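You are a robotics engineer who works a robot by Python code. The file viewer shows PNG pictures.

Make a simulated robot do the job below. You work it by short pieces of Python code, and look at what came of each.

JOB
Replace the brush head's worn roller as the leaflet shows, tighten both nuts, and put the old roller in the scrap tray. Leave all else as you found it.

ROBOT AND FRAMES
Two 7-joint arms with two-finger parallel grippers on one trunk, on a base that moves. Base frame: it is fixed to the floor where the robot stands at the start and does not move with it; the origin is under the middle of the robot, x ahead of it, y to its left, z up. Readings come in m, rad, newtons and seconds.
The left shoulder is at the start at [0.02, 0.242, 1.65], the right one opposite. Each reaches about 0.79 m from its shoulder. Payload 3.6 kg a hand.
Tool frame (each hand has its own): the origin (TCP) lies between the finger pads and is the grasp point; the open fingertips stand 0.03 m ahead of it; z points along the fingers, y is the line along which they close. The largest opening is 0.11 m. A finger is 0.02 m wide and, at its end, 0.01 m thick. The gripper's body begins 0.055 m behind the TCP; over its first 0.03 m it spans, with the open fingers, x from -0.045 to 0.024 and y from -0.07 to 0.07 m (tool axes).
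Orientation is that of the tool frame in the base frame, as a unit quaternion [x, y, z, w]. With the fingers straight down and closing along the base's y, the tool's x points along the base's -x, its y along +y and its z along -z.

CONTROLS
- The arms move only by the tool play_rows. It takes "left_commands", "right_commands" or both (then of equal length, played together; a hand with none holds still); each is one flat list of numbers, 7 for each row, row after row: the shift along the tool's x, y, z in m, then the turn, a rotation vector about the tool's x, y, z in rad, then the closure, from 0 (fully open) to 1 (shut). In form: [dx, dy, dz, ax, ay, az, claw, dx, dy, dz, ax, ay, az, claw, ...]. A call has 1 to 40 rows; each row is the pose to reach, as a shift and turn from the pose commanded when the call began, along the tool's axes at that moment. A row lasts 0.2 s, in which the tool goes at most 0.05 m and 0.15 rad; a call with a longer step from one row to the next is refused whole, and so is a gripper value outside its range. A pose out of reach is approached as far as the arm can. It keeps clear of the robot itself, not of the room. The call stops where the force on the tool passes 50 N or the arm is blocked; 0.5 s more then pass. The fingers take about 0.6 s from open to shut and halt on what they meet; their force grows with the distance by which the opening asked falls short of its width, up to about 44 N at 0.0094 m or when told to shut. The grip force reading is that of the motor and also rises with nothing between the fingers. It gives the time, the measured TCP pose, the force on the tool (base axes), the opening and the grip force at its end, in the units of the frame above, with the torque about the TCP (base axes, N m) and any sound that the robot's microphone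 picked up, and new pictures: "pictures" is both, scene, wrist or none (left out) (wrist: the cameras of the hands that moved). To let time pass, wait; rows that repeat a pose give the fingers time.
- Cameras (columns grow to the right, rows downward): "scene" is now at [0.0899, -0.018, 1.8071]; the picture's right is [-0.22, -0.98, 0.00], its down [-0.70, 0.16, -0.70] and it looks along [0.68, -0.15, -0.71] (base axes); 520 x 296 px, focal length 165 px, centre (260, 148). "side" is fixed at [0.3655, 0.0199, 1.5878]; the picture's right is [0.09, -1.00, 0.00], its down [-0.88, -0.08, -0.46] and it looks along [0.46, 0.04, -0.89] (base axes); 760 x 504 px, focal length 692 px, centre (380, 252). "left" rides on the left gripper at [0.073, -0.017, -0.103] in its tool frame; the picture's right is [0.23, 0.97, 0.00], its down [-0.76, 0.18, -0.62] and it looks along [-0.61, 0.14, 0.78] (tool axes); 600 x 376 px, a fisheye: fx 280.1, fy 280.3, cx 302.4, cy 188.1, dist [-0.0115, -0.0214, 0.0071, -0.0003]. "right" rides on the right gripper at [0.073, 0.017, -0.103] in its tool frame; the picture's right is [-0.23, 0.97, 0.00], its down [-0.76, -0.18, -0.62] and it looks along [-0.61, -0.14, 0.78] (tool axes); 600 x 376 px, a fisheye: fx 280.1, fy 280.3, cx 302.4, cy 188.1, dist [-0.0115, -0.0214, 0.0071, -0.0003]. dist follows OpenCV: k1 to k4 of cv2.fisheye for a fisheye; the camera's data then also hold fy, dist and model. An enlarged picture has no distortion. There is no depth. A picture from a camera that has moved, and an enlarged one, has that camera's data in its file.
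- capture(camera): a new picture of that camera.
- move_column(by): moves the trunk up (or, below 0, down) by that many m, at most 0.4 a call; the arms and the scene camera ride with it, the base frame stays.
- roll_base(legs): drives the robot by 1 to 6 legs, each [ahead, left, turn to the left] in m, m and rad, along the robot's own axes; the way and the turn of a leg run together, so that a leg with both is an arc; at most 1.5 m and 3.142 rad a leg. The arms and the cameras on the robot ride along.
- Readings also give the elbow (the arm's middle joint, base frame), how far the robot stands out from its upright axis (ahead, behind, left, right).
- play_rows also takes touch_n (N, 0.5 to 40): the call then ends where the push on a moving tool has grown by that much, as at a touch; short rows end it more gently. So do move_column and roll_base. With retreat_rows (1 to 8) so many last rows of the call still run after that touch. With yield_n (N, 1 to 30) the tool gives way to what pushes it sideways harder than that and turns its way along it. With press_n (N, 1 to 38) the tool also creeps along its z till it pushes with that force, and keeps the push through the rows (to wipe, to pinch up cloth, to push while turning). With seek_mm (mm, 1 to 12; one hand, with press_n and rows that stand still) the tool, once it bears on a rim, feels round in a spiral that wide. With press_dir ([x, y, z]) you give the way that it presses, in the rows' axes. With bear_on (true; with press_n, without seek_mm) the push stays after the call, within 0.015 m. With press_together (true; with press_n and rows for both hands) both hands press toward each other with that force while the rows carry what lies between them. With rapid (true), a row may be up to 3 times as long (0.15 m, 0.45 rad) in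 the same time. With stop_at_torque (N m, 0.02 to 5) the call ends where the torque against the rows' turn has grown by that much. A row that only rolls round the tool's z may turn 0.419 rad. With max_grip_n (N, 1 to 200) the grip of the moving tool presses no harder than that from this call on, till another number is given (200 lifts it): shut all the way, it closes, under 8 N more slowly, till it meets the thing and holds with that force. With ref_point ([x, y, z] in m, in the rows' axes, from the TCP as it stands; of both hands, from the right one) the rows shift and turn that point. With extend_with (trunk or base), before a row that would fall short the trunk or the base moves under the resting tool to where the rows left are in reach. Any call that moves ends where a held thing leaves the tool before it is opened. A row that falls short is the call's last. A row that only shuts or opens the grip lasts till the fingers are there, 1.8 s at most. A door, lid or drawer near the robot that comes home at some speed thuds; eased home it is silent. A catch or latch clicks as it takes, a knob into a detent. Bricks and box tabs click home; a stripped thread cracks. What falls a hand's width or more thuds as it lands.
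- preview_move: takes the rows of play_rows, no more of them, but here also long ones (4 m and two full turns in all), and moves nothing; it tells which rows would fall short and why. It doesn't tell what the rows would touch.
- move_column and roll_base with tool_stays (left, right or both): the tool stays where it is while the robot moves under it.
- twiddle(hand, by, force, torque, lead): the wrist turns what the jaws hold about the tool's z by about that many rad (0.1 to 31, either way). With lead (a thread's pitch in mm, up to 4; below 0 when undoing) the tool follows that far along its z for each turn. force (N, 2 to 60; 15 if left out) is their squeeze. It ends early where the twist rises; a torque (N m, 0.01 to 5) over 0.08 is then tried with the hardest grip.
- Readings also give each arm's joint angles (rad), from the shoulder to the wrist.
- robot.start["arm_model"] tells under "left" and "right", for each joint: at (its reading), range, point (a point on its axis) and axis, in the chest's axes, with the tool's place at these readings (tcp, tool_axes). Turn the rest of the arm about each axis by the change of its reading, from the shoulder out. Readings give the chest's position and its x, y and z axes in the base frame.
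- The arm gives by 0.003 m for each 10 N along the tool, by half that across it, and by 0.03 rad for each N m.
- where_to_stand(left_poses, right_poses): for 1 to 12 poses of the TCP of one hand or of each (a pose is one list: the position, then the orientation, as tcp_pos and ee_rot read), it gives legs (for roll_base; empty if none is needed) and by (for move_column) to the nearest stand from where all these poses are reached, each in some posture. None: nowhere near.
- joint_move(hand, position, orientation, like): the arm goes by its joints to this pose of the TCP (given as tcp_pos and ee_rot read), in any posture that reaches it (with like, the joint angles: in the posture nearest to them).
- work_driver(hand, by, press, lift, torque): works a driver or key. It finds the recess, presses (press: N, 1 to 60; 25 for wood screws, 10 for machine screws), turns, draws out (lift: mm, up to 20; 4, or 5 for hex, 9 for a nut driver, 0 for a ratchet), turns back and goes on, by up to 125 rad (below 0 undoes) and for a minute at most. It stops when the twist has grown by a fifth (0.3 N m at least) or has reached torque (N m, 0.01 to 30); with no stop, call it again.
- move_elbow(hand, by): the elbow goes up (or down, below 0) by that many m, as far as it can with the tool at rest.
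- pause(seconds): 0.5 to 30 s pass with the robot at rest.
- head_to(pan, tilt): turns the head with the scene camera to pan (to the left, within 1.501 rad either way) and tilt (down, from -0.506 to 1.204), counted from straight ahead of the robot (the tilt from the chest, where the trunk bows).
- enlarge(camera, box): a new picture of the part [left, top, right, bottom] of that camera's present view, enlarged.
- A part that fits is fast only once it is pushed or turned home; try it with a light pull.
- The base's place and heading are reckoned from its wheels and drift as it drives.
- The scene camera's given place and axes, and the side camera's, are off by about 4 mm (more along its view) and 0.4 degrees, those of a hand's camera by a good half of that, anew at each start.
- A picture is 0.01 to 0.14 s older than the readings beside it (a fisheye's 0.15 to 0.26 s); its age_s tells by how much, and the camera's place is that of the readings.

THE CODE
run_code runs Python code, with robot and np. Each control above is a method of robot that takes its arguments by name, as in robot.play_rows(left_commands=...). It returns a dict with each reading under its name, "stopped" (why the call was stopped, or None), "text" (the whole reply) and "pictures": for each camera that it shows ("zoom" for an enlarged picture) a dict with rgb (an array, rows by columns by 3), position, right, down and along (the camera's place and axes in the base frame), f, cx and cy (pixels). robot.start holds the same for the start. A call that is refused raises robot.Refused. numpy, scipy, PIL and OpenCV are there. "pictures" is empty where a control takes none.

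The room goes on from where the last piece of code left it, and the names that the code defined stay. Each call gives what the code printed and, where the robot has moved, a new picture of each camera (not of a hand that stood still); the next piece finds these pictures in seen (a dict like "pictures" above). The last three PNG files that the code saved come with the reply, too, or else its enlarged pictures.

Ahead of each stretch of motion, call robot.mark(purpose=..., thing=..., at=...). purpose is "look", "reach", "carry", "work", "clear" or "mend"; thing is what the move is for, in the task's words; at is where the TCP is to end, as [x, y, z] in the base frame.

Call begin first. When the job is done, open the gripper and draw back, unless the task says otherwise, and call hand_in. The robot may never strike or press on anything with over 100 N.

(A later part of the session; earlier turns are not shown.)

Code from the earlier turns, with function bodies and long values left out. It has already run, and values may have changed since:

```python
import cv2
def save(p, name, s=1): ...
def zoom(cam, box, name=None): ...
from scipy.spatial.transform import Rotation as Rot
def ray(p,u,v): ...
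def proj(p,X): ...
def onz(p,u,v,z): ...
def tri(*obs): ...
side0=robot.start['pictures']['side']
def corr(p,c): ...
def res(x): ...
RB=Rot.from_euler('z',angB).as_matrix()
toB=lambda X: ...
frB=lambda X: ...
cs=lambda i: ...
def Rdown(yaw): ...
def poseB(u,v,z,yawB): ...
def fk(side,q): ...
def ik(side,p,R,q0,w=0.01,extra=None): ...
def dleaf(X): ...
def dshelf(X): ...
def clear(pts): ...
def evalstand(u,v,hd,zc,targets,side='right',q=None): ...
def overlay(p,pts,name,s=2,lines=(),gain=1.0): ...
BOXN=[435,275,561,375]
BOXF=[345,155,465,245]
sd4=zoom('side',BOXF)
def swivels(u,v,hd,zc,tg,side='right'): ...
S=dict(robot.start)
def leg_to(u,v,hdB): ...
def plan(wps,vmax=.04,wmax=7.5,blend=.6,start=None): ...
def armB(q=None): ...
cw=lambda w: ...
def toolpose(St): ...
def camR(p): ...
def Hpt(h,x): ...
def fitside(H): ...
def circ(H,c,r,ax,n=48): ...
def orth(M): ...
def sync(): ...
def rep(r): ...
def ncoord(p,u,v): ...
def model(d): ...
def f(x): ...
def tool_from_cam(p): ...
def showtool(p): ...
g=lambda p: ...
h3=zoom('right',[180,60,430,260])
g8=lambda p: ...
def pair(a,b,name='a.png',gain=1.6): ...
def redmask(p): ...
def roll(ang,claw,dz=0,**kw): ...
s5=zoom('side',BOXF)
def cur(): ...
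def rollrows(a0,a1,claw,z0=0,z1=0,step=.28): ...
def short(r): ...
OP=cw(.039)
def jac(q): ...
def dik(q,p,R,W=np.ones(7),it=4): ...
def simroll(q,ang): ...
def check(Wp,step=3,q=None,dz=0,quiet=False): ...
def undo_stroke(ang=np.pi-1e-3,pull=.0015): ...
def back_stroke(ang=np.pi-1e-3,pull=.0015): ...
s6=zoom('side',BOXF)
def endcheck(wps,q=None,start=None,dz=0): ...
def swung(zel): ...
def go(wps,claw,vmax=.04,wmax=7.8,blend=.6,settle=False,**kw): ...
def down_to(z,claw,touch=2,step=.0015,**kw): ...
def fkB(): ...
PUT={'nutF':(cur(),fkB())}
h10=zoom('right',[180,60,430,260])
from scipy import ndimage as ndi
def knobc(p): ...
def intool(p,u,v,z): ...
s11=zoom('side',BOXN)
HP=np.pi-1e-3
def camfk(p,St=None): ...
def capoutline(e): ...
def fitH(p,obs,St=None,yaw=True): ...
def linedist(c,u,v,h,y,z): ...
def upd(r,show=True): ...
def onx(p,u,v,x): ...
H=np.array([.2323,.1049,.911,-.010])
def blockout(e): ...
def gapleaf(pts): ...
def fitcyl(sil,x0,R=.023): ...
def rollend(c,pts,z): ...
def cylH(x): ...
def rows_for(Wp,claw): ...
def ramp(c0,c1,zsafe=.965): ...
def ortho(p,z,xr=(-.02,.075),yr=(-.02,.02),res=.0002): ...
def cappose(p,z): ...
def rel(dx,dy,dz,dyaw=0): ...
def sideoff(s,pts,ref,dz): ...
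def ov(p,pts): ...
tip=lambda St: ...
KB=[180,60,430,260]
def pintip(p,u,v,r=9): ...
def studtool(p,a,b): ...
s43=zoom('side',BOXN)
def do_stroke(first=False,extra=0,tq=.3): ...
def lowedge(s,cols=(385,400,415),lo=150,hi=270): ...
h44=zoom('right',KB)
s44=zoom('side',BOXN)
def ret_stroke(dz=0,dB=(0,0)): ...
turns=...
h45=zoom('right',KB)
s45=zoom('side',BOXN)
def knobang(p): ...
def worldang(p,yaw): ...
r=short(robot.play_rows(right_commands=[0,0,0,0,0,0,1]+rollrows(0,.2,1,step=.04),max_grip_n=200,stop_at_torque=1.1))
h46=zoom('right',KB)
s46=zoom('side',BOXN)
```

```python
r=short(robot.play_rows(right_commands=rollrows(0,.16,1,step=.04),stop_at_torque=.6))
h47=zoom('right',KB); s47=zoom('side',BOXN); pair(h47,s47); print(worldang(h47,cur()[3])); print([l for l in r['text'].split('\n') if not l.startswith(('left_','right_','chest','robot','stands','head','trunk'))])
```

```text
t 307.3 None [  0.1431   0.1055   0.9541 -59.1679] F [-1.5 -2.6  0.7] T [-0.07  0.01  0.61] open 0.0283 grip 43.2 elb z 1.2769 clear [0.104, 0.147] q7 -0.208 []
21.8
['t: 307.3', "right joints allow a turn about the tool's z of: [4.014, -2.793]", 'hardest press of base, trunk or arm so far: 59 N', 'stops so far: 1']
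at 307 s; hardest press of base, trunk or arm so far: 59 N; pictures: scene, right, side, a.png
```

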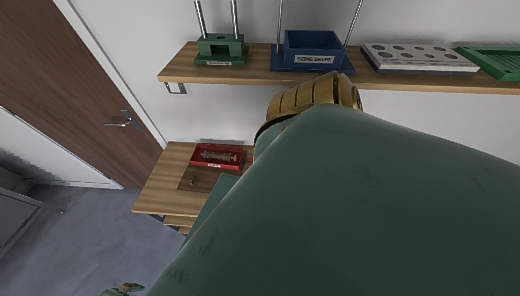

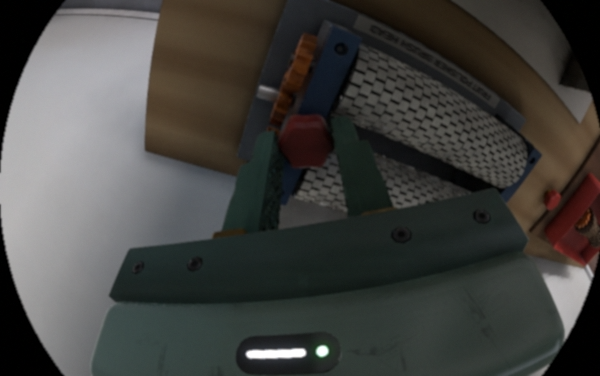

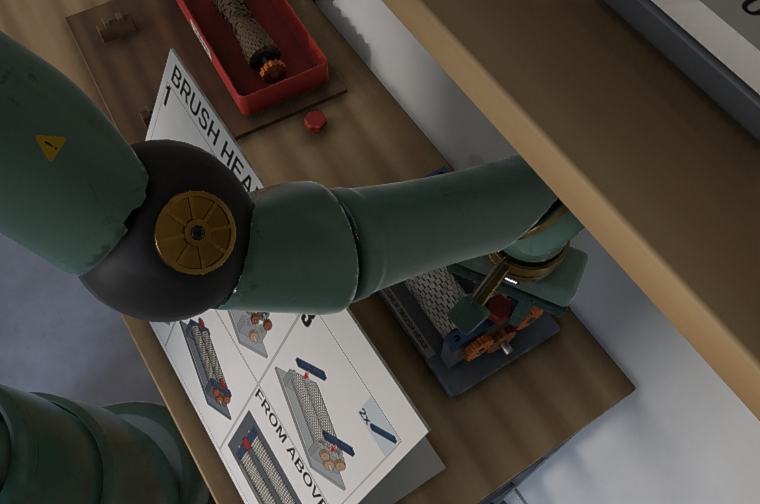

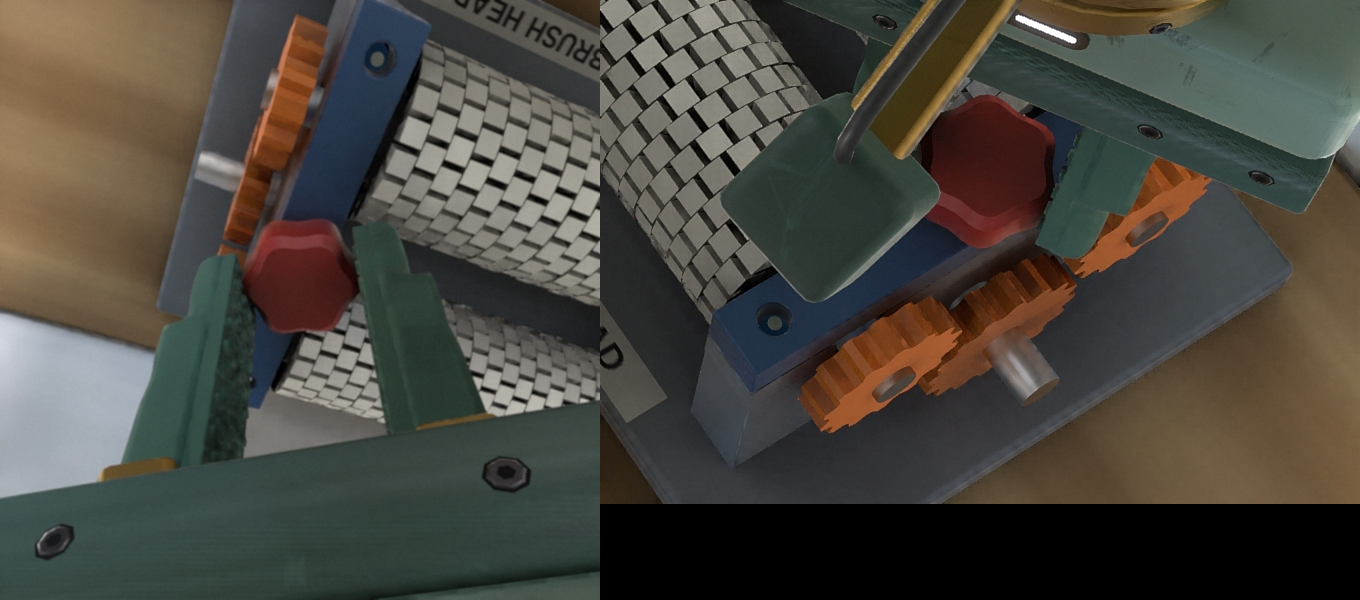

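```python
robot.mark(purpose='clear',thing='gear-side nut',at=frB([.144,.105,.99]).tolist())
r=short(robot.play_rows(right_commands=[0,0,0,0,0,0,cw(.041)]))
t=PUT['nutF'][0].copy(); t[0]-=.0005; t[1]-=.001; t[2]=.8805; robot.mark(purpose='reach',thing='far nut',at=frB(t[:3]).tolist())
c=cur(); wps=[[c[0],c[1],.985,c[3]],[.18,c[1],.995,-52],[.48,t[1],.98,-5],[t[0],t[1],.93,t[3]],t]
q=endcheck(wps); print('gap',gapleaf(armB(q))); assert gapleaf(armB(q))>.012
r=go(wps,cw(.041),settle=True,blend=.3)
h48=zoom('right',KB); s48=zoom('side',BOXN); pair(h48,s48); k=knobc(h48); print(k,intool(h48,k[0],k[1],.0258))
```

```text
t 307.9 None [  0.145    0.106    0.9556 -60.3769] F [-0.2  1.2  0.2] T [0.01 0.02 0.  ] open 0.0415 grip 0.0 elb z 1.2803 clear [0.105, 0.146] q7 -0.188 []
[ 0.508  0.118  0.88  -1.331] [ 0.2   0.55  0.21  0.56  0.9  -1.17 -0.62] [0.391 0.314 1.248] [0.069, 0.131] 0.593 min clear [0.069 0.131] max reach 0.593 
gap 0.032
t 311.2 None [ 0.5074  0.1167  0.8784 -1.4399] F [-0.4 -0.2 -0.4] T [ 0.02 -0.01 -0.02] open 0.0415 grip 0.2 elb z 1.2488 clear [0.07, 0.128] q7 -0.637 []
(np.float64(313.3894396551724), np.float64(287.30894396551724), np.int64(9280)) [-0.0022  0.0026  0.0258]
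at 311 s; hardest press of base, trunk or arm so far: 59 N; pictures: scene, right, side, a.png
```

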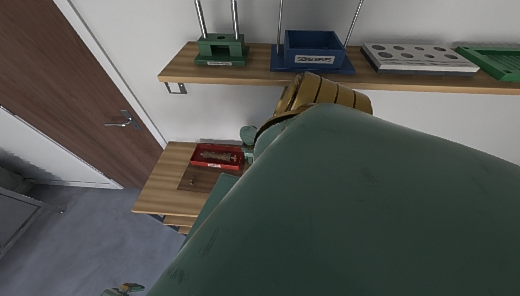

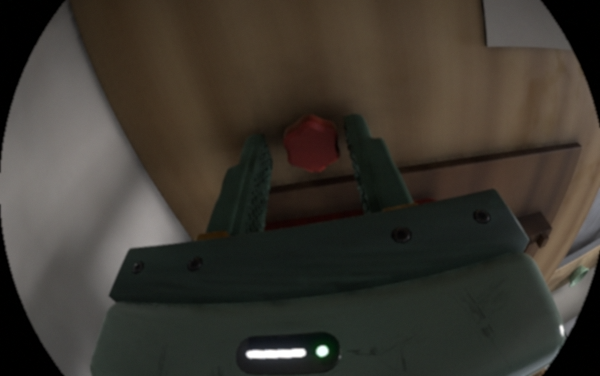

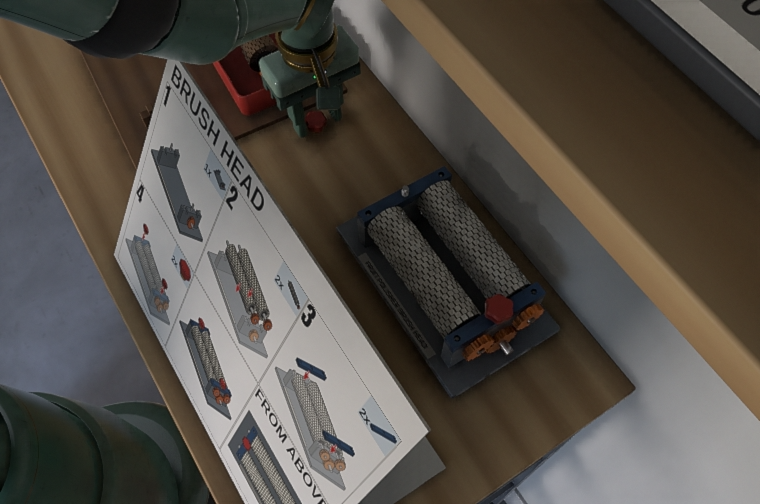

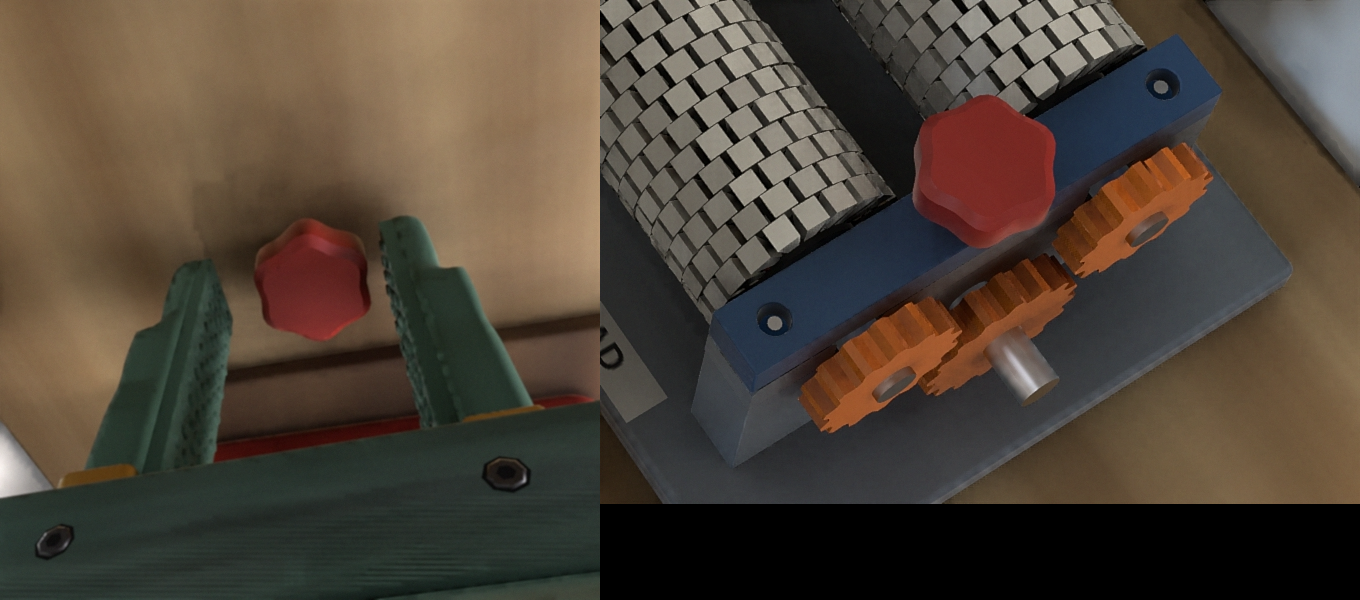

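```python
r=short(robot.play_rows(right_commands=[-.0002,.0026,-.001,0,0,0,cw(.038), -.0002,.0026,-.001,0,0,0,1],max_grip_n=22))
t=np.array([.3205,.1045,.971,-1.3]); robot.mark(purpose='carry',thing='far nut',at=frB([t[0],t[1],.959]).tolist())
c=cur(); r=go([[c[0],c[1],.94,c[3]],[.44,.113,.99,c[3]],[.34,t[1],.993,t[3]],[t[0],t[1],.985,t[3]],t],1,vmax=.035,blend=.3,settle=True)
h49=zoom('right',KB); S49=dict(S); s49=zoom('side',BOXF); pair(h49,s49)
c=camfk(h49); ab=[proj(c,Hpt(H,(.088,y,-.002))) for y in (-.05,.05)]; print(ab,[pintip(h49,*x) for x in ab]); k=knobc(h49)
print(studtool(h49,*ab),intool(h49,k[0],k[1],.0258),RB.T@Rot.from_quat(S['right_ee_rot']).apply([0,0,1]))
c=cur(); q=check(np.array([[c[0],c[1],.954,y] for y in np.linspace(c[3],-181,19)]),step=3)
```

```text
t 312.3 None [ 0.5071  0.1196  0.8795 -1.5156] F [0.4 0.3 1.5] T [ 0.    0.02 -0.04] open 0.0291 grip 19.7 elb z 1.2476 clear [0.067, 0.131] q7 -0.607 []
t 314.8 None [ 0.3196  0.1045  0.9701 -1.4797] F [-0.7  0.1 -0.5] T [-0.    0.01  0.01] open 0.0291 grip 19.5 elb z 1.2712 clear [0.111, 0.142] q7 -0.602 []
[array([145.1289, 261.2863]), array([466.6964, 185.8771])] [(np.float64(145.74137931034483), np.float64(264.0344827586207)), (np.float64(469.1455696202532), np.float64(189.5759493670886))]
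[-0.0011 -0.0001  0.0598] [-0.0012 -0.0003  0.0258] [ 0.0016 -0.0003 -1.    ]
[ 0.32   0.104  0.954 -1.48 ] [-0.48  0.57  0.66  1.18  1.2  -1.43 -0.65] [0.215 0.346 1.265] [0.102, 0.143] 0.531
[  0.32    0.104   0.954 -31.4  ] [-0.44  0.53  0.73  1.18  1.15 -1.48 -0.15] [0.224 0.354 1.256] [0.095, 0.152] 0.531
[  0.32    0.104   0.954 -61.32 ] [-0.39  0.48  0.8   1.18  1.09 -1.54  0.34] [0.234 0.362 1.246] [0.087, 0.161] 0.532
[  0.32    0.104   0.954 -91.24 ] [-0.33  0.44  0.89  1.18  1.02 -1.59  0.82] [0.247 0.369 1.236] [0.08, 0.169] 0.532
[   0.32     0.104    0.954 -121.16 ] [-0.27  0.39  0.98  1.18  0.94 -1.64  1.29] [0.264 0.376 1.227] [0.073, 0.176] 0.532
[   0.32     0.104    0.954 -151.08 ] [-0.19  0.35  1.08  1.18  0.85 -1.69  1.74] [0.283 0.382 1.218] [0.067, 0.182] 0.532
[   0.32     0.104    0.954 -181.   ] [-0.11  0.31  1.2   1.18  0.75 -1.72  2.19] [0.305 0.385 1.212] [0.063, 0.185] 0.532
min clear [0.063 0.143] max reach 0.532
at 315 s; hardest press of base, trunk or arm so far: 59 N; pictures: scene, right, side, a.png
```

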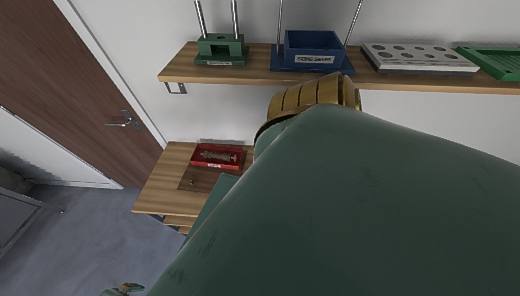

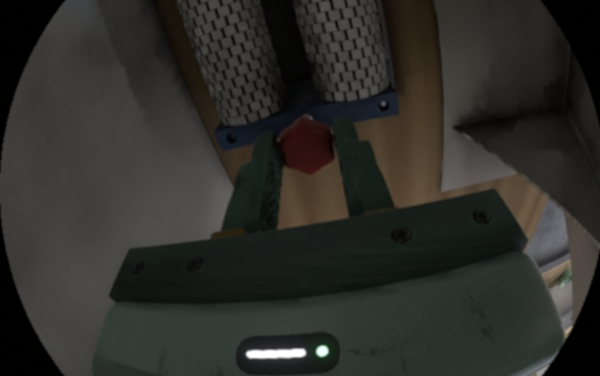

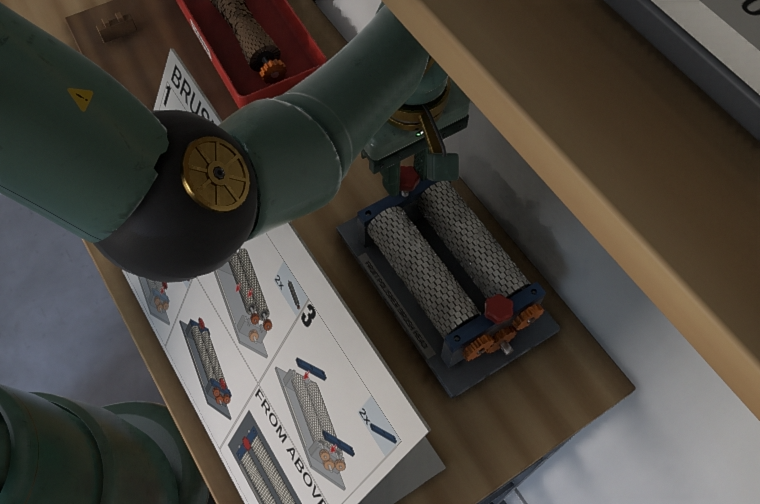

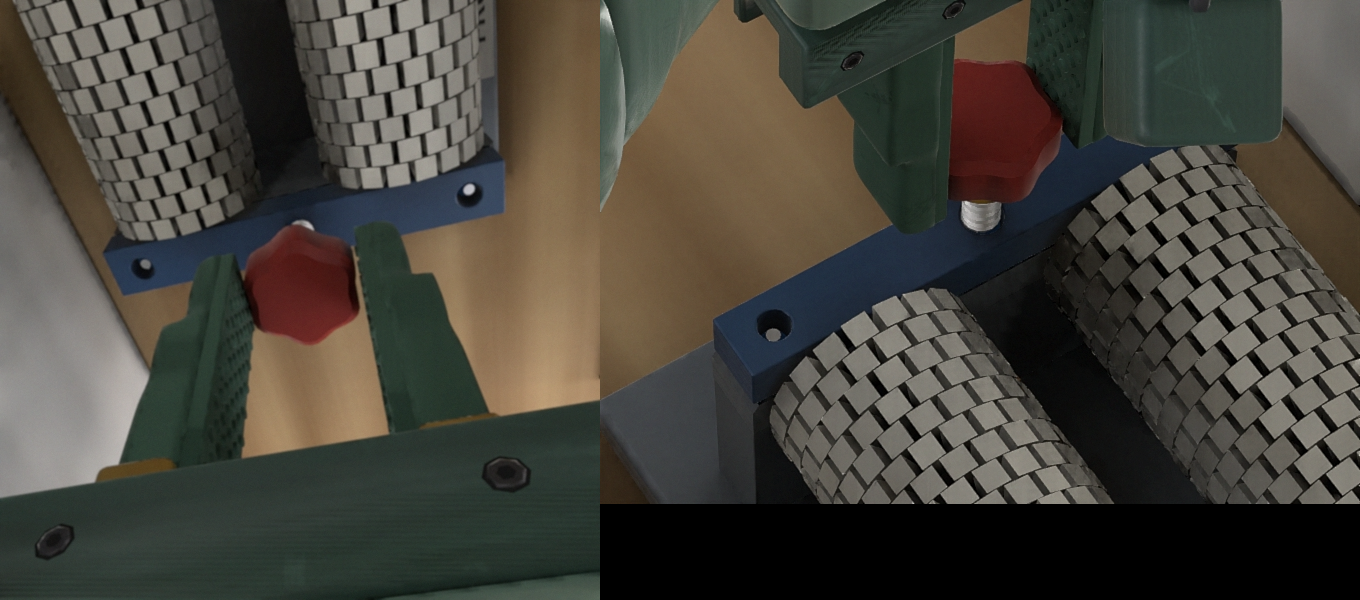

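```python
t=rel(.0009,0,.0598); c=cur()
r=go([[t[0],t[1],c[2]-.001,c[3]],[t[0],t[1],.954,c[3]]],1,vmax=.002,blend=.2,touch_n=4)
h50=zoom('right',KB); s50=zoom('side',BOXF); pair(h50,s50)
c=camfk(h50); ab=[proj(c,Hpt(H,(.088,y,-.002))) for y in (-.05,.05)]; k=knobc(h50); print(studtool(h50,*ab),intool(h50,k[0],k[1],.0258))
lowF=lambda s: lowedge(s,cols=(375,390,405),lo=80,hi=270)
print(lowF(s50),lowF(s6),lowF(s5))
```

```text
t 317.2 stopped in row 9 (right hand): the force on the tool changed by as much as was asked; the commanded pose now lies on the row's line, as far along as the tool got [ 0.3192  0.1043  0.9588 -1.4238] F [-0.5 -0.2  1.4] T [0.07 0.04 0.02] open 0.0291 grip 19.6 elb z 1.2672 clear [0.105, 0.143] q7 -0.637 []
[-0.0015 -0.0001  0.048 ] [-0.0011 -0.0003  0.0258]
[231, 230, 234] [230, 230, 233] [234, 233, 234]
at 317 s; hardest press of base, trunk or arm so far: 59 N; pictures: scene, right, side, a.png
```

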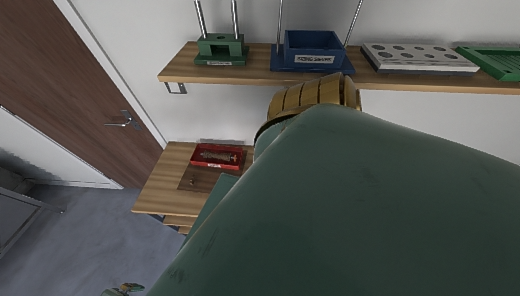

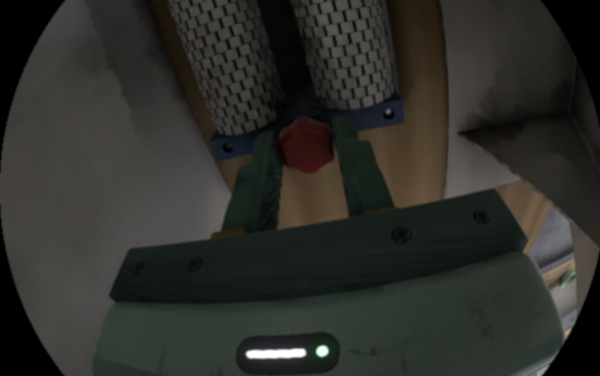

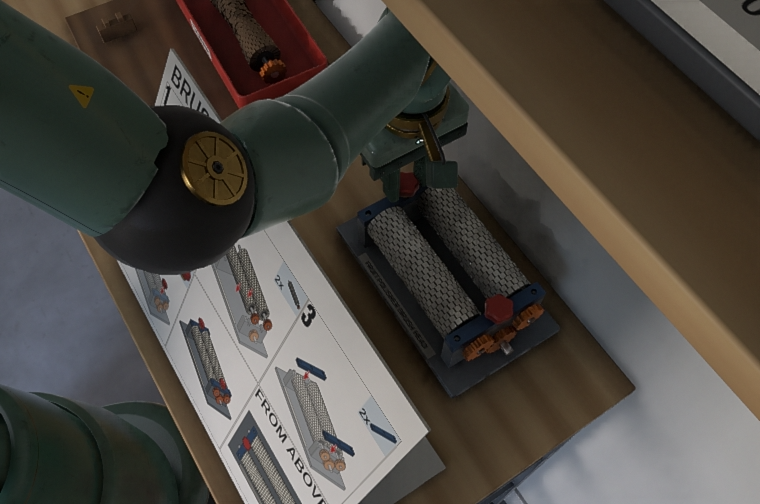

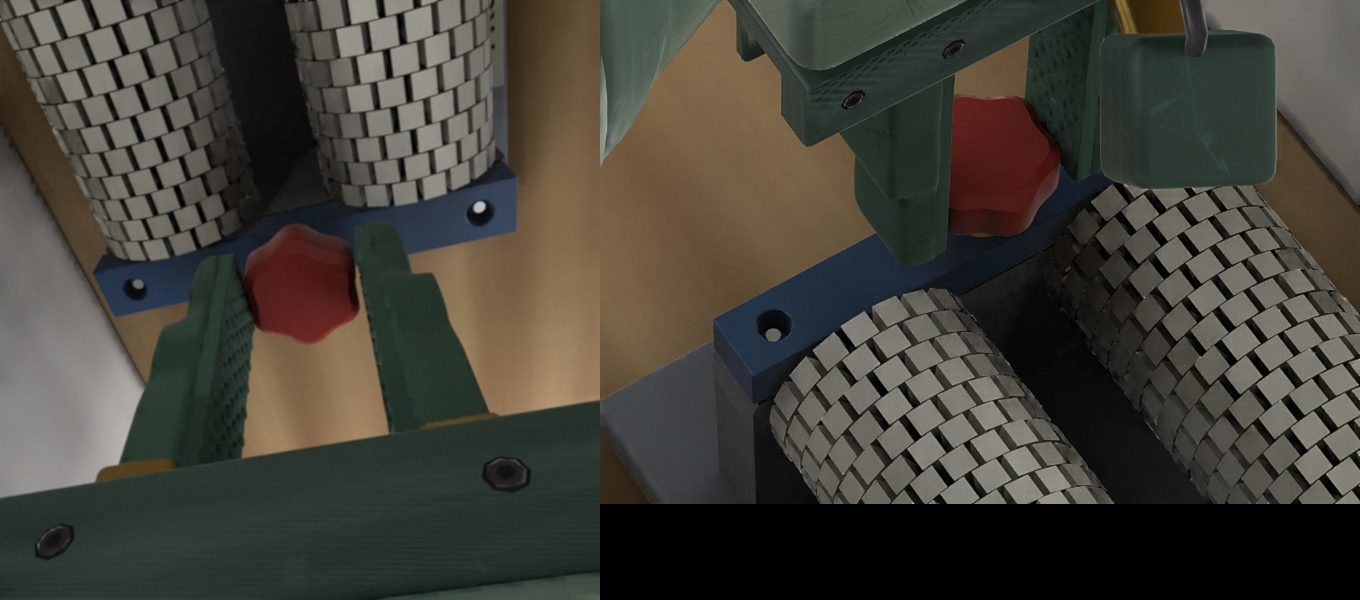

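```python
robot.mark(purpose='work',thing='far nut',at=frB([.320,.1045,.954]).tolist())
r=short(robot.play_rows(right_commands=rollrows(0,HP,1,.0006,.0013,step=.30),stop_at_torque=.3,ref_point=[-.001,0,0])); turns=.5
for k in range(2):
    if r['stopped']: break
    r=ret_stroke(-.0015 if k==0 else 0,(-.001,0) if k==0 else (0,0))
    h=zoom('right',KB); kk=knobc(h); print(lowF(zoom('side',BOXF)),intool(h,kk[0],kk[1],.0258))
    r=do_stroke(); turns+=.5
h51=zoom('right',KB); s51=zoom('side',BOXF); pair(h51,s51); print(turns,lowF(s51))
```

```text
t 319.7 None [   0.3208    0.1044    0.9583 -181.5408] F [-2.4  0.5  0.9] T [-0.07  0.02  0.03] open 0.0291 grip 19.7 elb z 1.2131 clear [0.065, 0.186] q7 2.211 []
t 322.2 None [ 0.3207  0.1039  0.9587 -1.2041] F [-0.2 -0.5 -0.7] T [-0.02  0.01 -0.03] open 0.0391 grip 0.0 elb z 1.2678 clear [0.106, 0.141] q7 -0.635 []
[232, 233, 236] [0.0013 0.0004 0.0258]
t 325.5 None [   0.3194    0.1043    0.959  -181.3666] F [-1.2  1.1  1.5] T [-0.03  0.07  0.01] open 0.0294 grip 20.0 elb z 1.2098 clear [0.065, 0.186] q7 2.218 []
t 328.0 None [ 0.3215  0.1038  0.9581 -1.025 ] F [-0.2  0.3  0.5] T [-0.03  0.01 -0.01] open 0.0393 grip 0.0 elb z 1.2666 clear [0.106, 0.14] q7 -0.639 []
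[234, 235, 237] [ 0.0014 -0.0004  0.0258]
t 331.3 None [   0.3191    0.1036    0.9573 -181.3711] F [-1.4  0.6  1.3] T [-0.07  0.01  0.01] open 0.0292 grip 20.3 elb z 1.2116 clear [0.064, 0.186] q7 2.215 []
1.5 [236, 236, 238]
at 331 s; hardest press of base, trunk or arm so far: 59 N; pictures: scene, right, side, a.png
```

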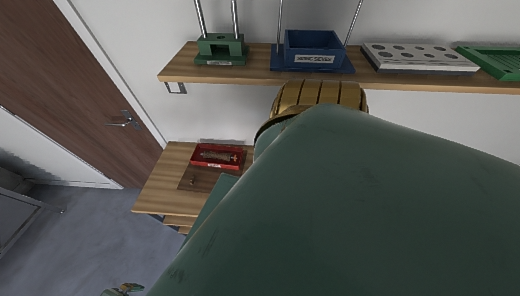

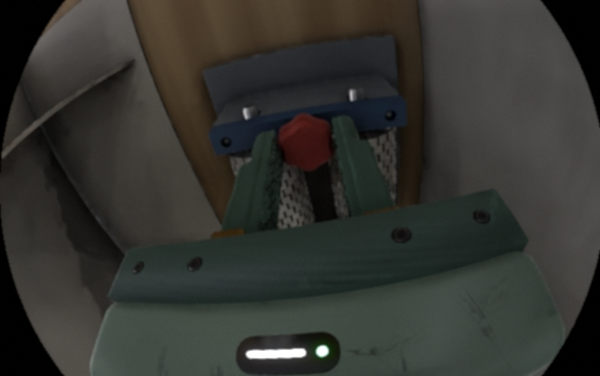

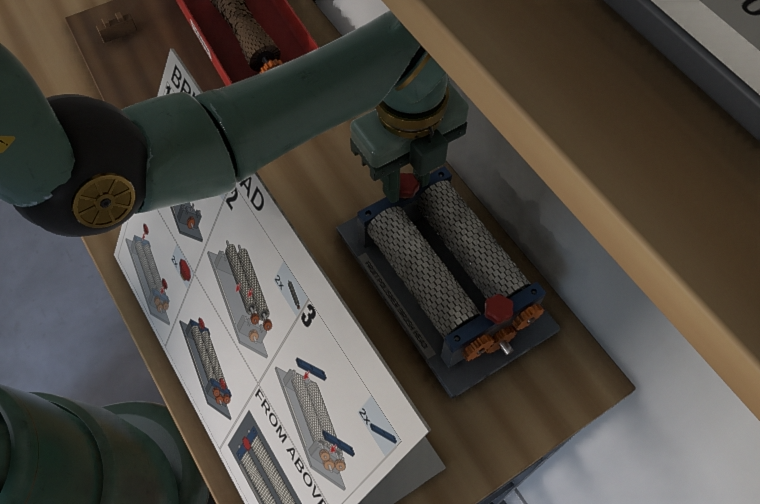

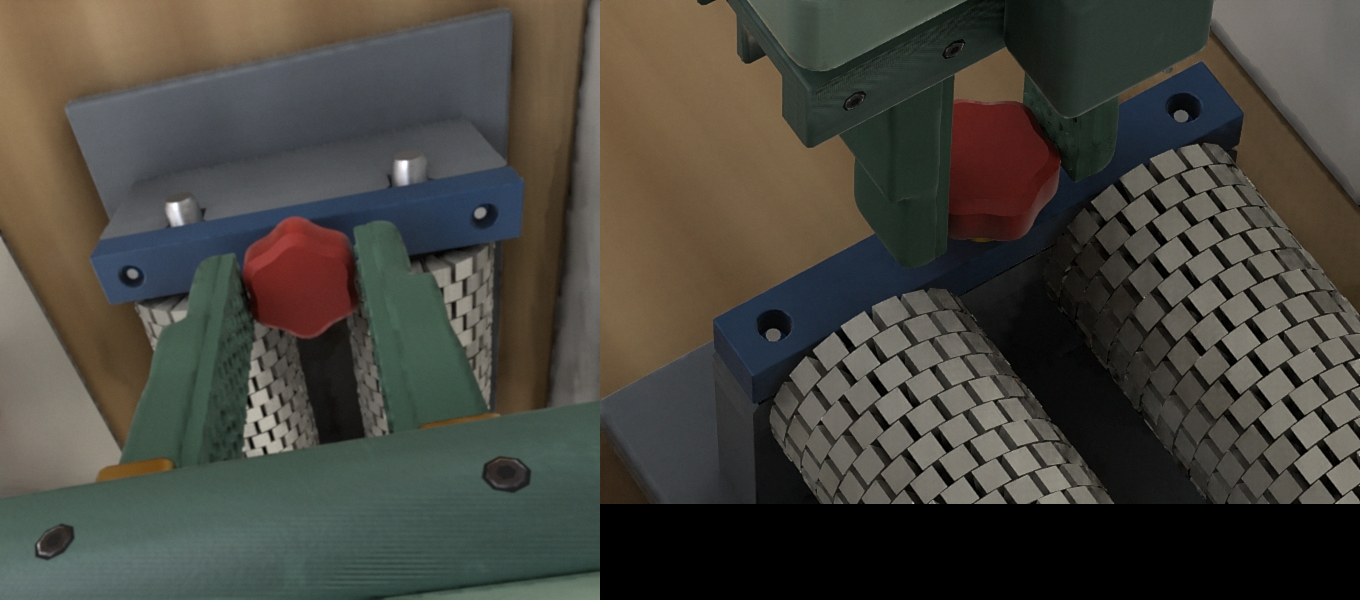

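```python
for k in range(5):
    r=ret_stroke(0,(-.0004,0) if k==0 else (0,0))
    if r['stopped']: break
    r=do_stroke(); turns+=.5
    if r['stopped'] or abs(S['right_torque'][2])>.15: break
print(turns,lowF(zoom('side',BOXF)) if not r['stopped'] else '')
if not r['stopped'] and turns==4.0 and S['right_torque'][2]<.3:
    r=ret_stroke()
    r=short(robot.play_rows(right_commands=[0,0,0,0,0,0,1]+rollrows(0,.5,1,0,.0001,step=.1),max_grip_n=200,stop_at_torque=.7))
h52=zoom('right',KB); s52=zoom('side',BOXF); pair(h52,s52); print(worldang(h52,cur()[3])); print([l for l in r['text'].split('\n') if not l.startswith(('left_','right_','chest','robot','stands','head','trunk'))])
```

```text
t 333.8 None [ 0.3197  0.1032  0.9562 -1.1829] F [-0.   0.3 -0.9] T [ 0.01  0.   -0.01] open 0.0391 grip 0.1 elb z 1.2689 clear [0.107, 0.139] q7 -0.63 []
t 337.0 None [   0.3194    0.1037    0.9564 -181.1518] F [-2.8 -0.3 -0.6] T [-0.01  0.06  0.02] open 0.029 grip 19.5 elb z 1.2134 clear [0.064, 0.185] q7 2.222 []
t 339.5 None [ 0.3204  0.1047  0.9557 -0.971 ] F [ 0.9  0.8 -0.4] T [-0.01 -0.    0.01] open 0.0391 grip 0.1 elb z 1.266 clear [0.105, 0.141] q7 -0.63 []
t 342.8 None [   0.3186    0.1048    0.9545 -181.5797] F [-2.9  0.1  1.2] T [-0.09  0.06  0.07] open 0.0292 grip 19.5 elb z 1.2157 clear [0.063, 0.185] q7 2.234 []
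t 345.3 None [ 0.3197  0.1039  0.9548 -0.7979] F [-0.2 -0.6  1.1] T [0.02 0.02 0.  ] open 0.0392 grip 0.1 elb z 1.2691 clear [0.106, 0.139] q7 -0.637 []
t 348.5 None [   0.3194    0.1043    0.9542 -181.1936] F [ 0.9  1.  -0.3] T [-0.   -0.02  0.01] open 0.029 grip 19.8 elb z 1.2143 clear [0.063, 0.186] q7 2.227 []
t 351.0 None [ 0.3189  0.1041  0.9545 -1.0918] F [ 0.1 -0.1  0. ] T [ 0.01  0.   -0.05] open 0.0391 grip 0.1 elb z 1.2737 clear [0.107, 0.137] q7 -0.627 []
t 354.8 None [   0.3196    0.1045    0.9544 -181.2177] F [-2.6  2.3  0.3] T [-0.03  0.02 -0.06] open 0.0291 grip 20.0 elb z 1.2104 clear [0.064, 0.185] q7 2.239 []
t 357.9 None [ 0.32    0.1048  0.9536 -1.5255] F [ 0.8  0.4 -0.4] T [-0.02 -0.02 -0.03] open 0.0391 grip 0.1 elb z 1.2699 clear [0.106, 0.138] q7 -0.625 []
t 361.2 None [   0.3197    0.1045    0.953  -181.2626] F [-1.3 -1.3 -0.7] T [-0.07  0.12  0.12] open 0.0291 grip 19.1 elb z 1.2126 clear [0.064, 0.184] q7 2.239 []
4.0 [244, 246, 248]
t 363.7 None [ 0.3201  0.1039  0.9523 -1.0856] F [-0.2 -0.2  0.7] T [-0.04  0.01 -0.01] open 0.0389 grip 0.1 elb z 1.2729 clear [0.106, 0.137] q7 -0.639 []
t 365.5 None [  0.3211   0.1037   0.9527 -28.8965] F [-0.8 -0.5 -0.4] T [0.1  0.05 0.45] open 0.0287 grip 44.0 elb z 1.2648 clear [0.1, 0.145] q7 -0.169 []
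24.6
['t: 365.5', "right joints allow a turn about the tool's z of: [4.538, -2.967]", 'hardest press of base, trunk or arm so far: 59 N', 'stops so far: 1']
at 365 s; hardest press of base, trunk or arm so far: 59 N; pictures: scene, right, side, a.png
```

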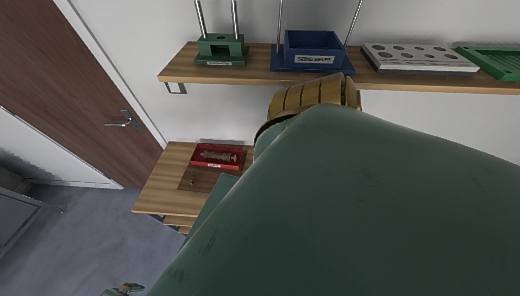

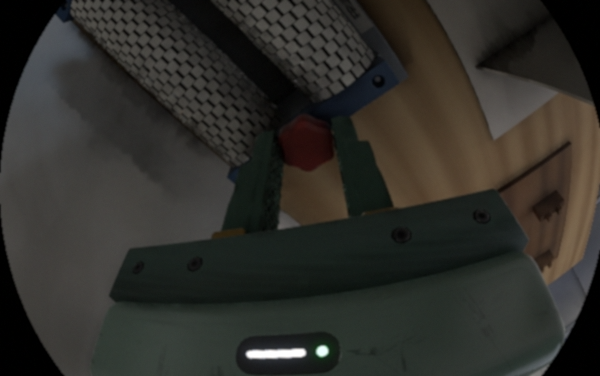

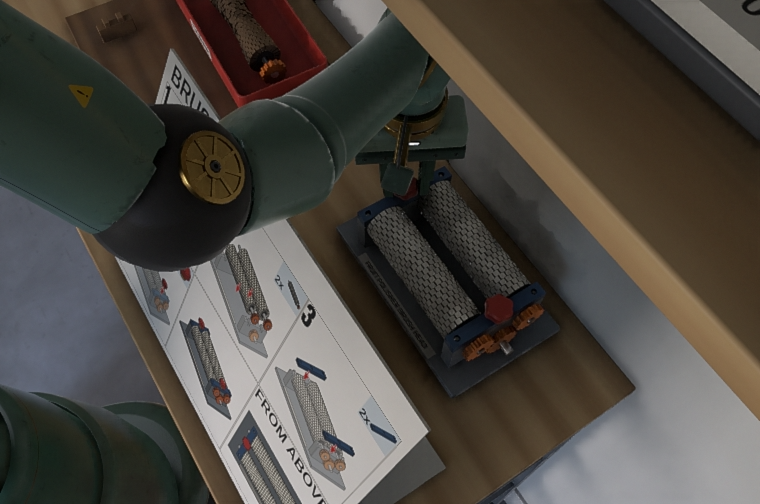

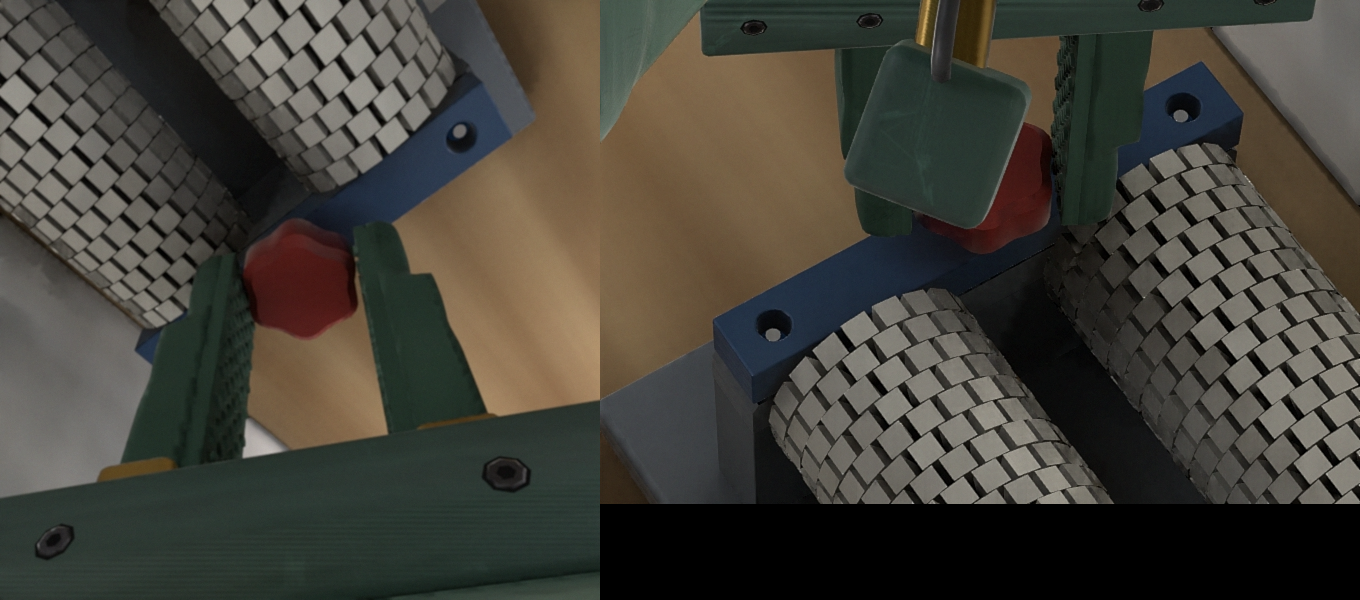

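```python
r=short(robot.play_rows(right_commands=rollrows(0,.2,1,step=.05),stop_at_torque=.6)); print([l for l in r['text'].split('\n') if not l.startswith(('left_','right_','chest','robot','stands','head','trunk'))])
c=cur(); WE=[[c[0],c[1],1.0,c[3]],[.54,.125,1.04,-28],[.66,.26,1.04,-22],[.72,.46,1.03,-15]]; endcheck(WE)
```

```text
t 366.5 None [  0.3209   0.1043   0.9522 -40.8812] F [-1.  -2.1  0.7] T [-0.03  0.03  0.27] open 0.0286 grip 44.1 elb z 1.259 clear [0.097, 0.148] q7 0.03 []
['t: 366.5', "right joints allow a turn about the tool's z of: [4.363, -3.142]", 'hardest press of base, trunk or arm so far: 59 N', 'stops so far: 1']
[  0.72   0.46   1.03 -15.  ] [ 0.19  0.13 -0.33  1.61  0.94 -2.17  1.09] [0.432 0.444 1.198] [0.195, 0.218] 0.458 min clear [0.104 0.124] max reach 0.523
at 367 s; hardest press of base, trunk or arm so far: 59 N; pictures: scene, right, side
```

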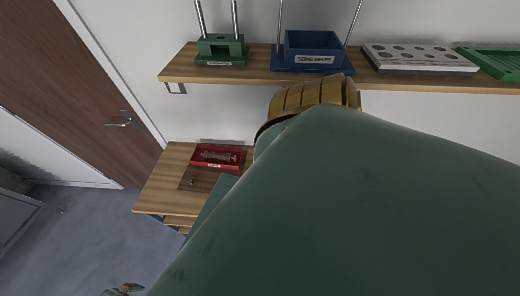

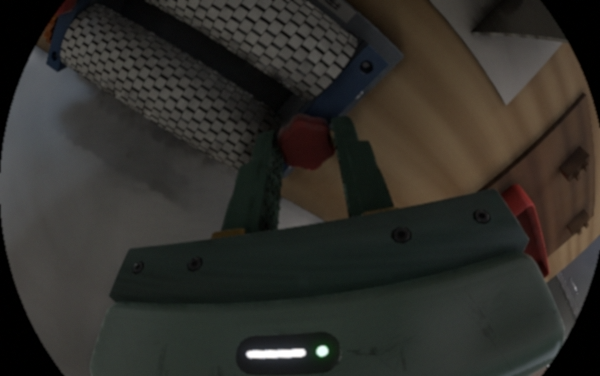

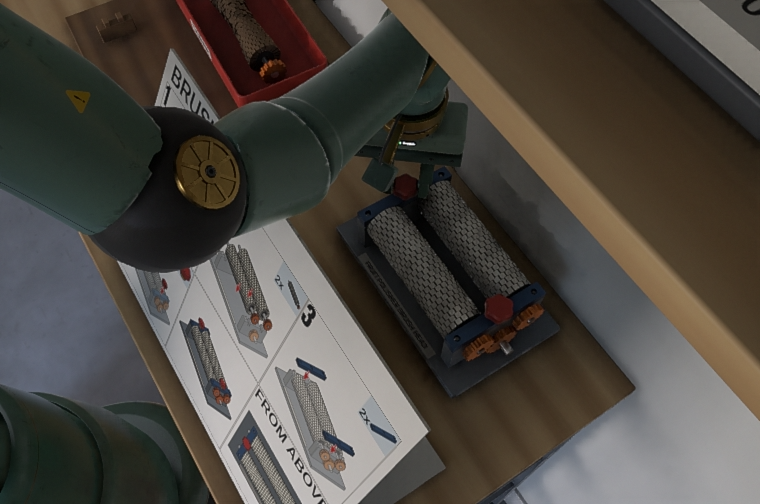

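```python
h53=zoom('right',KB); s53=zoom('side',BOXF); print(worldang(h53,cur()[3]),knobang(h52),knobang(h53),knobang(h51),knobang(h46),knobang(h47))
f2=lambda p: cv2.resize(p['rgb'][200:360,220:380],None,fx=2.5,fy=2.5,interpolation=cv2.INTER_CUBIC)
f3=lambda p: cv2.resize(p['rgb'][80:280,285:485],None,fx=2,fy=2,interpolation=cv2.INTER_CUBIC)
save(np.clip(np.vstack([np.hstack([f2(h51),f2(h52),f2(h53)]),np.hstack([f3(sd4),f3(s52),f3(s53)])])*1.9,0,255).astype(np.uint8),'a.png')
```

```text
22.4 6.462169057297679 -3.271788769580207 3.895089013200264 -20.344680239312005 -21.011800044000147
at 367 s; hardest press of base, trunk or arm so far: 59 N; pictures: a.png
```

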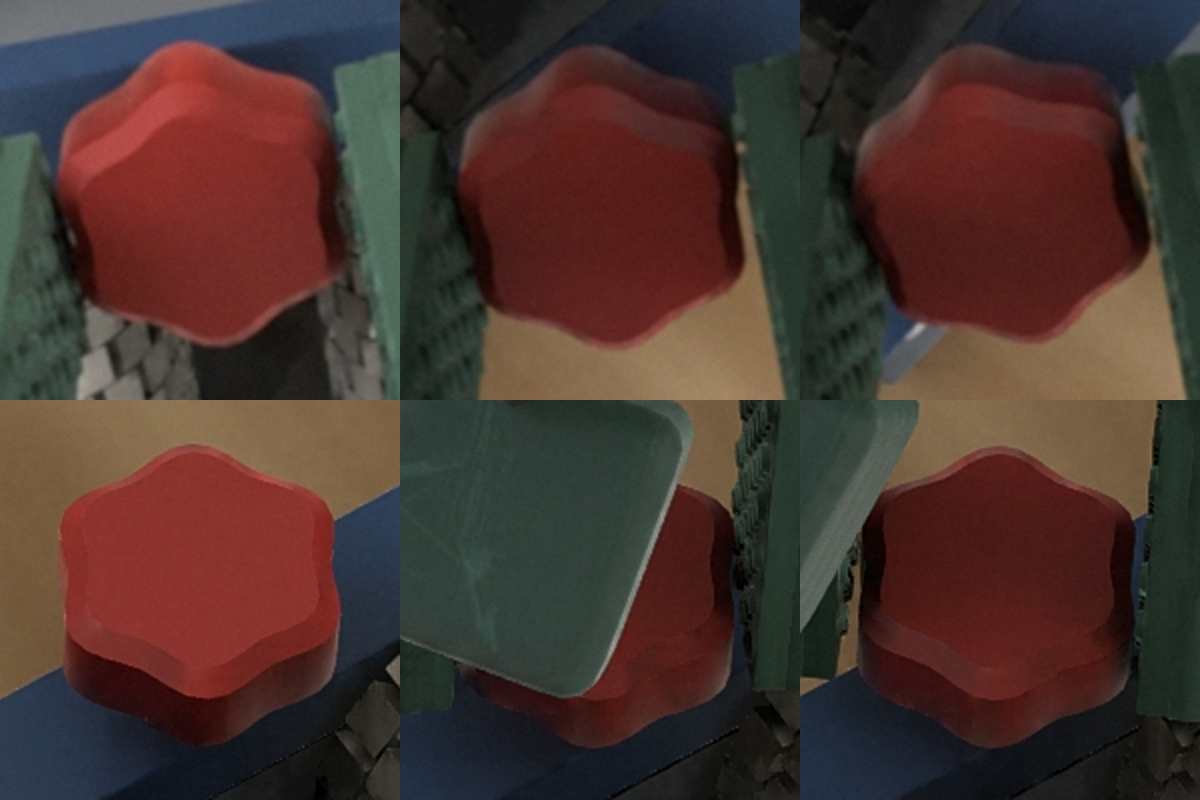

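```python
for k in range(3):
    r=short(robot.play_rows(right_commands=rollrows(0,.16,1,step=.04),stop_at_torque=.7))
    h=zoom('right',KB); print(knobang(h),worldang(h,cur()[3]),[l for l in r['text'].split('\n') if not l.startswith(('left_','right','chest','robot','stands','head','trunk','t:','hardest'))])
    if r['stopped'] or S['right_torque'][2]>.55: break
s54=zoom('side',BOXF); save(np.clip(np.hstack([f3(sd4),f3(s53),f3(s54)])*1.9,0,255).astype(np.uint8),'a.png')
```

```text
t 367.6 None [  0.3205   0.1039   0.9528 -49.6797] F [0.3 0.9 0.9] T [ 0.05 -0.04  0.35] open 0.0283 grip 44.0 elb z 1.2571 clear [0.096, 0.15] q7 0.176 []
-12.825479920884023 23.1 ['stops so far: 1']
t 368.6 None [  0.3205   0.1035   0.9529 -58.4017] F [-0.9 -2.   0.4] T [-0.11 -0.01  0.63] open 0.0283 grip 43.8 elb z 1.254 clear [0.093, 0.153] q7 0.323 []
-19.160370452073085 20.8 ['stops so far: 1']
at 369 s; hardest press of base, trunk or arm so far: 59 N; pictures: scene, right, side, a.png
```

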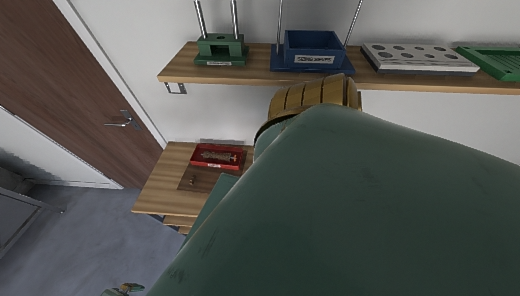

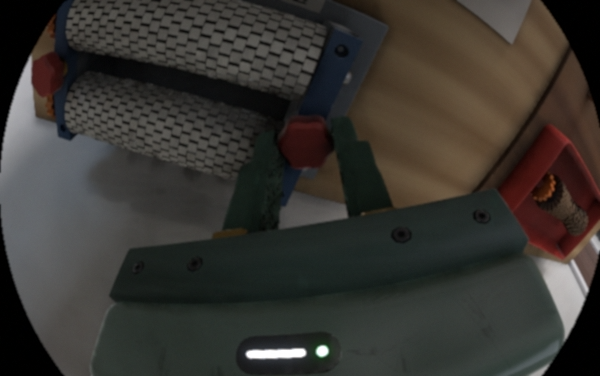

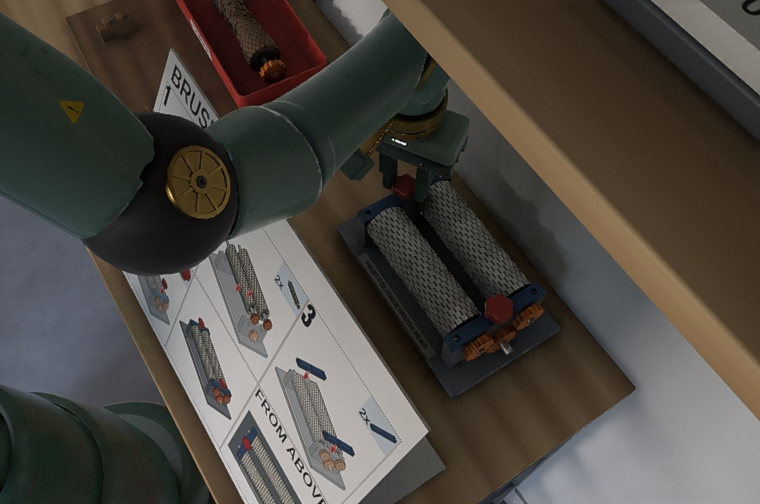

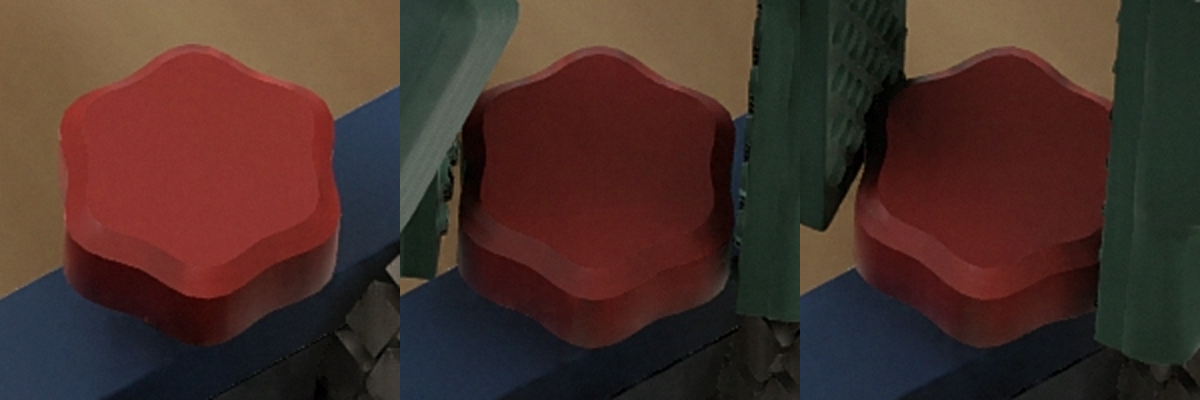

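```python
robot.mark(purpose='clear',thing='far nut',at=frB([.72,.46,1.03]).tolist())
r=short(robot.play_rows(right_commands=[0,0,0,0,0,0,cw(.042)]))
c=cur(); WE=[[c[0],c[1],1.005,c[3]],[.55,.115,1.04,-50],[.67,.25,1.04,-32],[.72,.46,1.03,-15]]; endcheck(WE)
r=go(WE,lambda Wp: np.interp(np.arange(len(Wp)),[3,len(Wp)-3],[cw(.042),0]),blend=.4)
a=zoom('side',[330,160,570,400]); overlay(a,[],'a.png',gain=1.7)
b=zoom('side',[40,0,360,200]); sc=zoom('scene',[160,120,260,200]); im=np.zeros((504,1280,3),np.uint8); im[:,:760]=b['rgb']; im[:296,760:]=sc['rgb']; save(im,'b.png')
now=robot.capture(camera='side')['pictures']['side']; d=np.abs(cv2.GaussianBlur(now['rgb'],(3,3),0).astype(int)-cv2.GaussianBlur(side0['rgb'],(3,3),0)); save(np.clip(d*3,0,255).astype(np.uint8),'c.png')
```

```text
t 369.5 None [  0.3214   0.1035   0.9536 -59.9865] F [-0.6 -0.   0.3] T [-0.01 -0.03 -0.01] open 0.042 grip 0.0 elb z 1.2572 clear [0.093, 0.154] q7 0.349 []
[  0.72   0.46   1.03 -15.  ] [ 0.2   0.14 -0.33  1.61  0.95 -2.17  1.1 ] [0.432 0.443 1.199] [0.195, 0.218] 0.458 min clear [0.1   0.128] max reach 0.523 
t 373.9 None [  0.7166   0.4625   1.031  -14.7532] F [-0.5 -0.8  0.4] T [ 0.   -0.01 -0.02] open 0.1098 grip 0.0 elb z 1.1973 clear [0.199, 0.222] q7 1.089 []
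at 374 s; hardest press of base, trunk or arm so far: 59 N; pictures: scene, right, side, a.png, b.png, c.png
```

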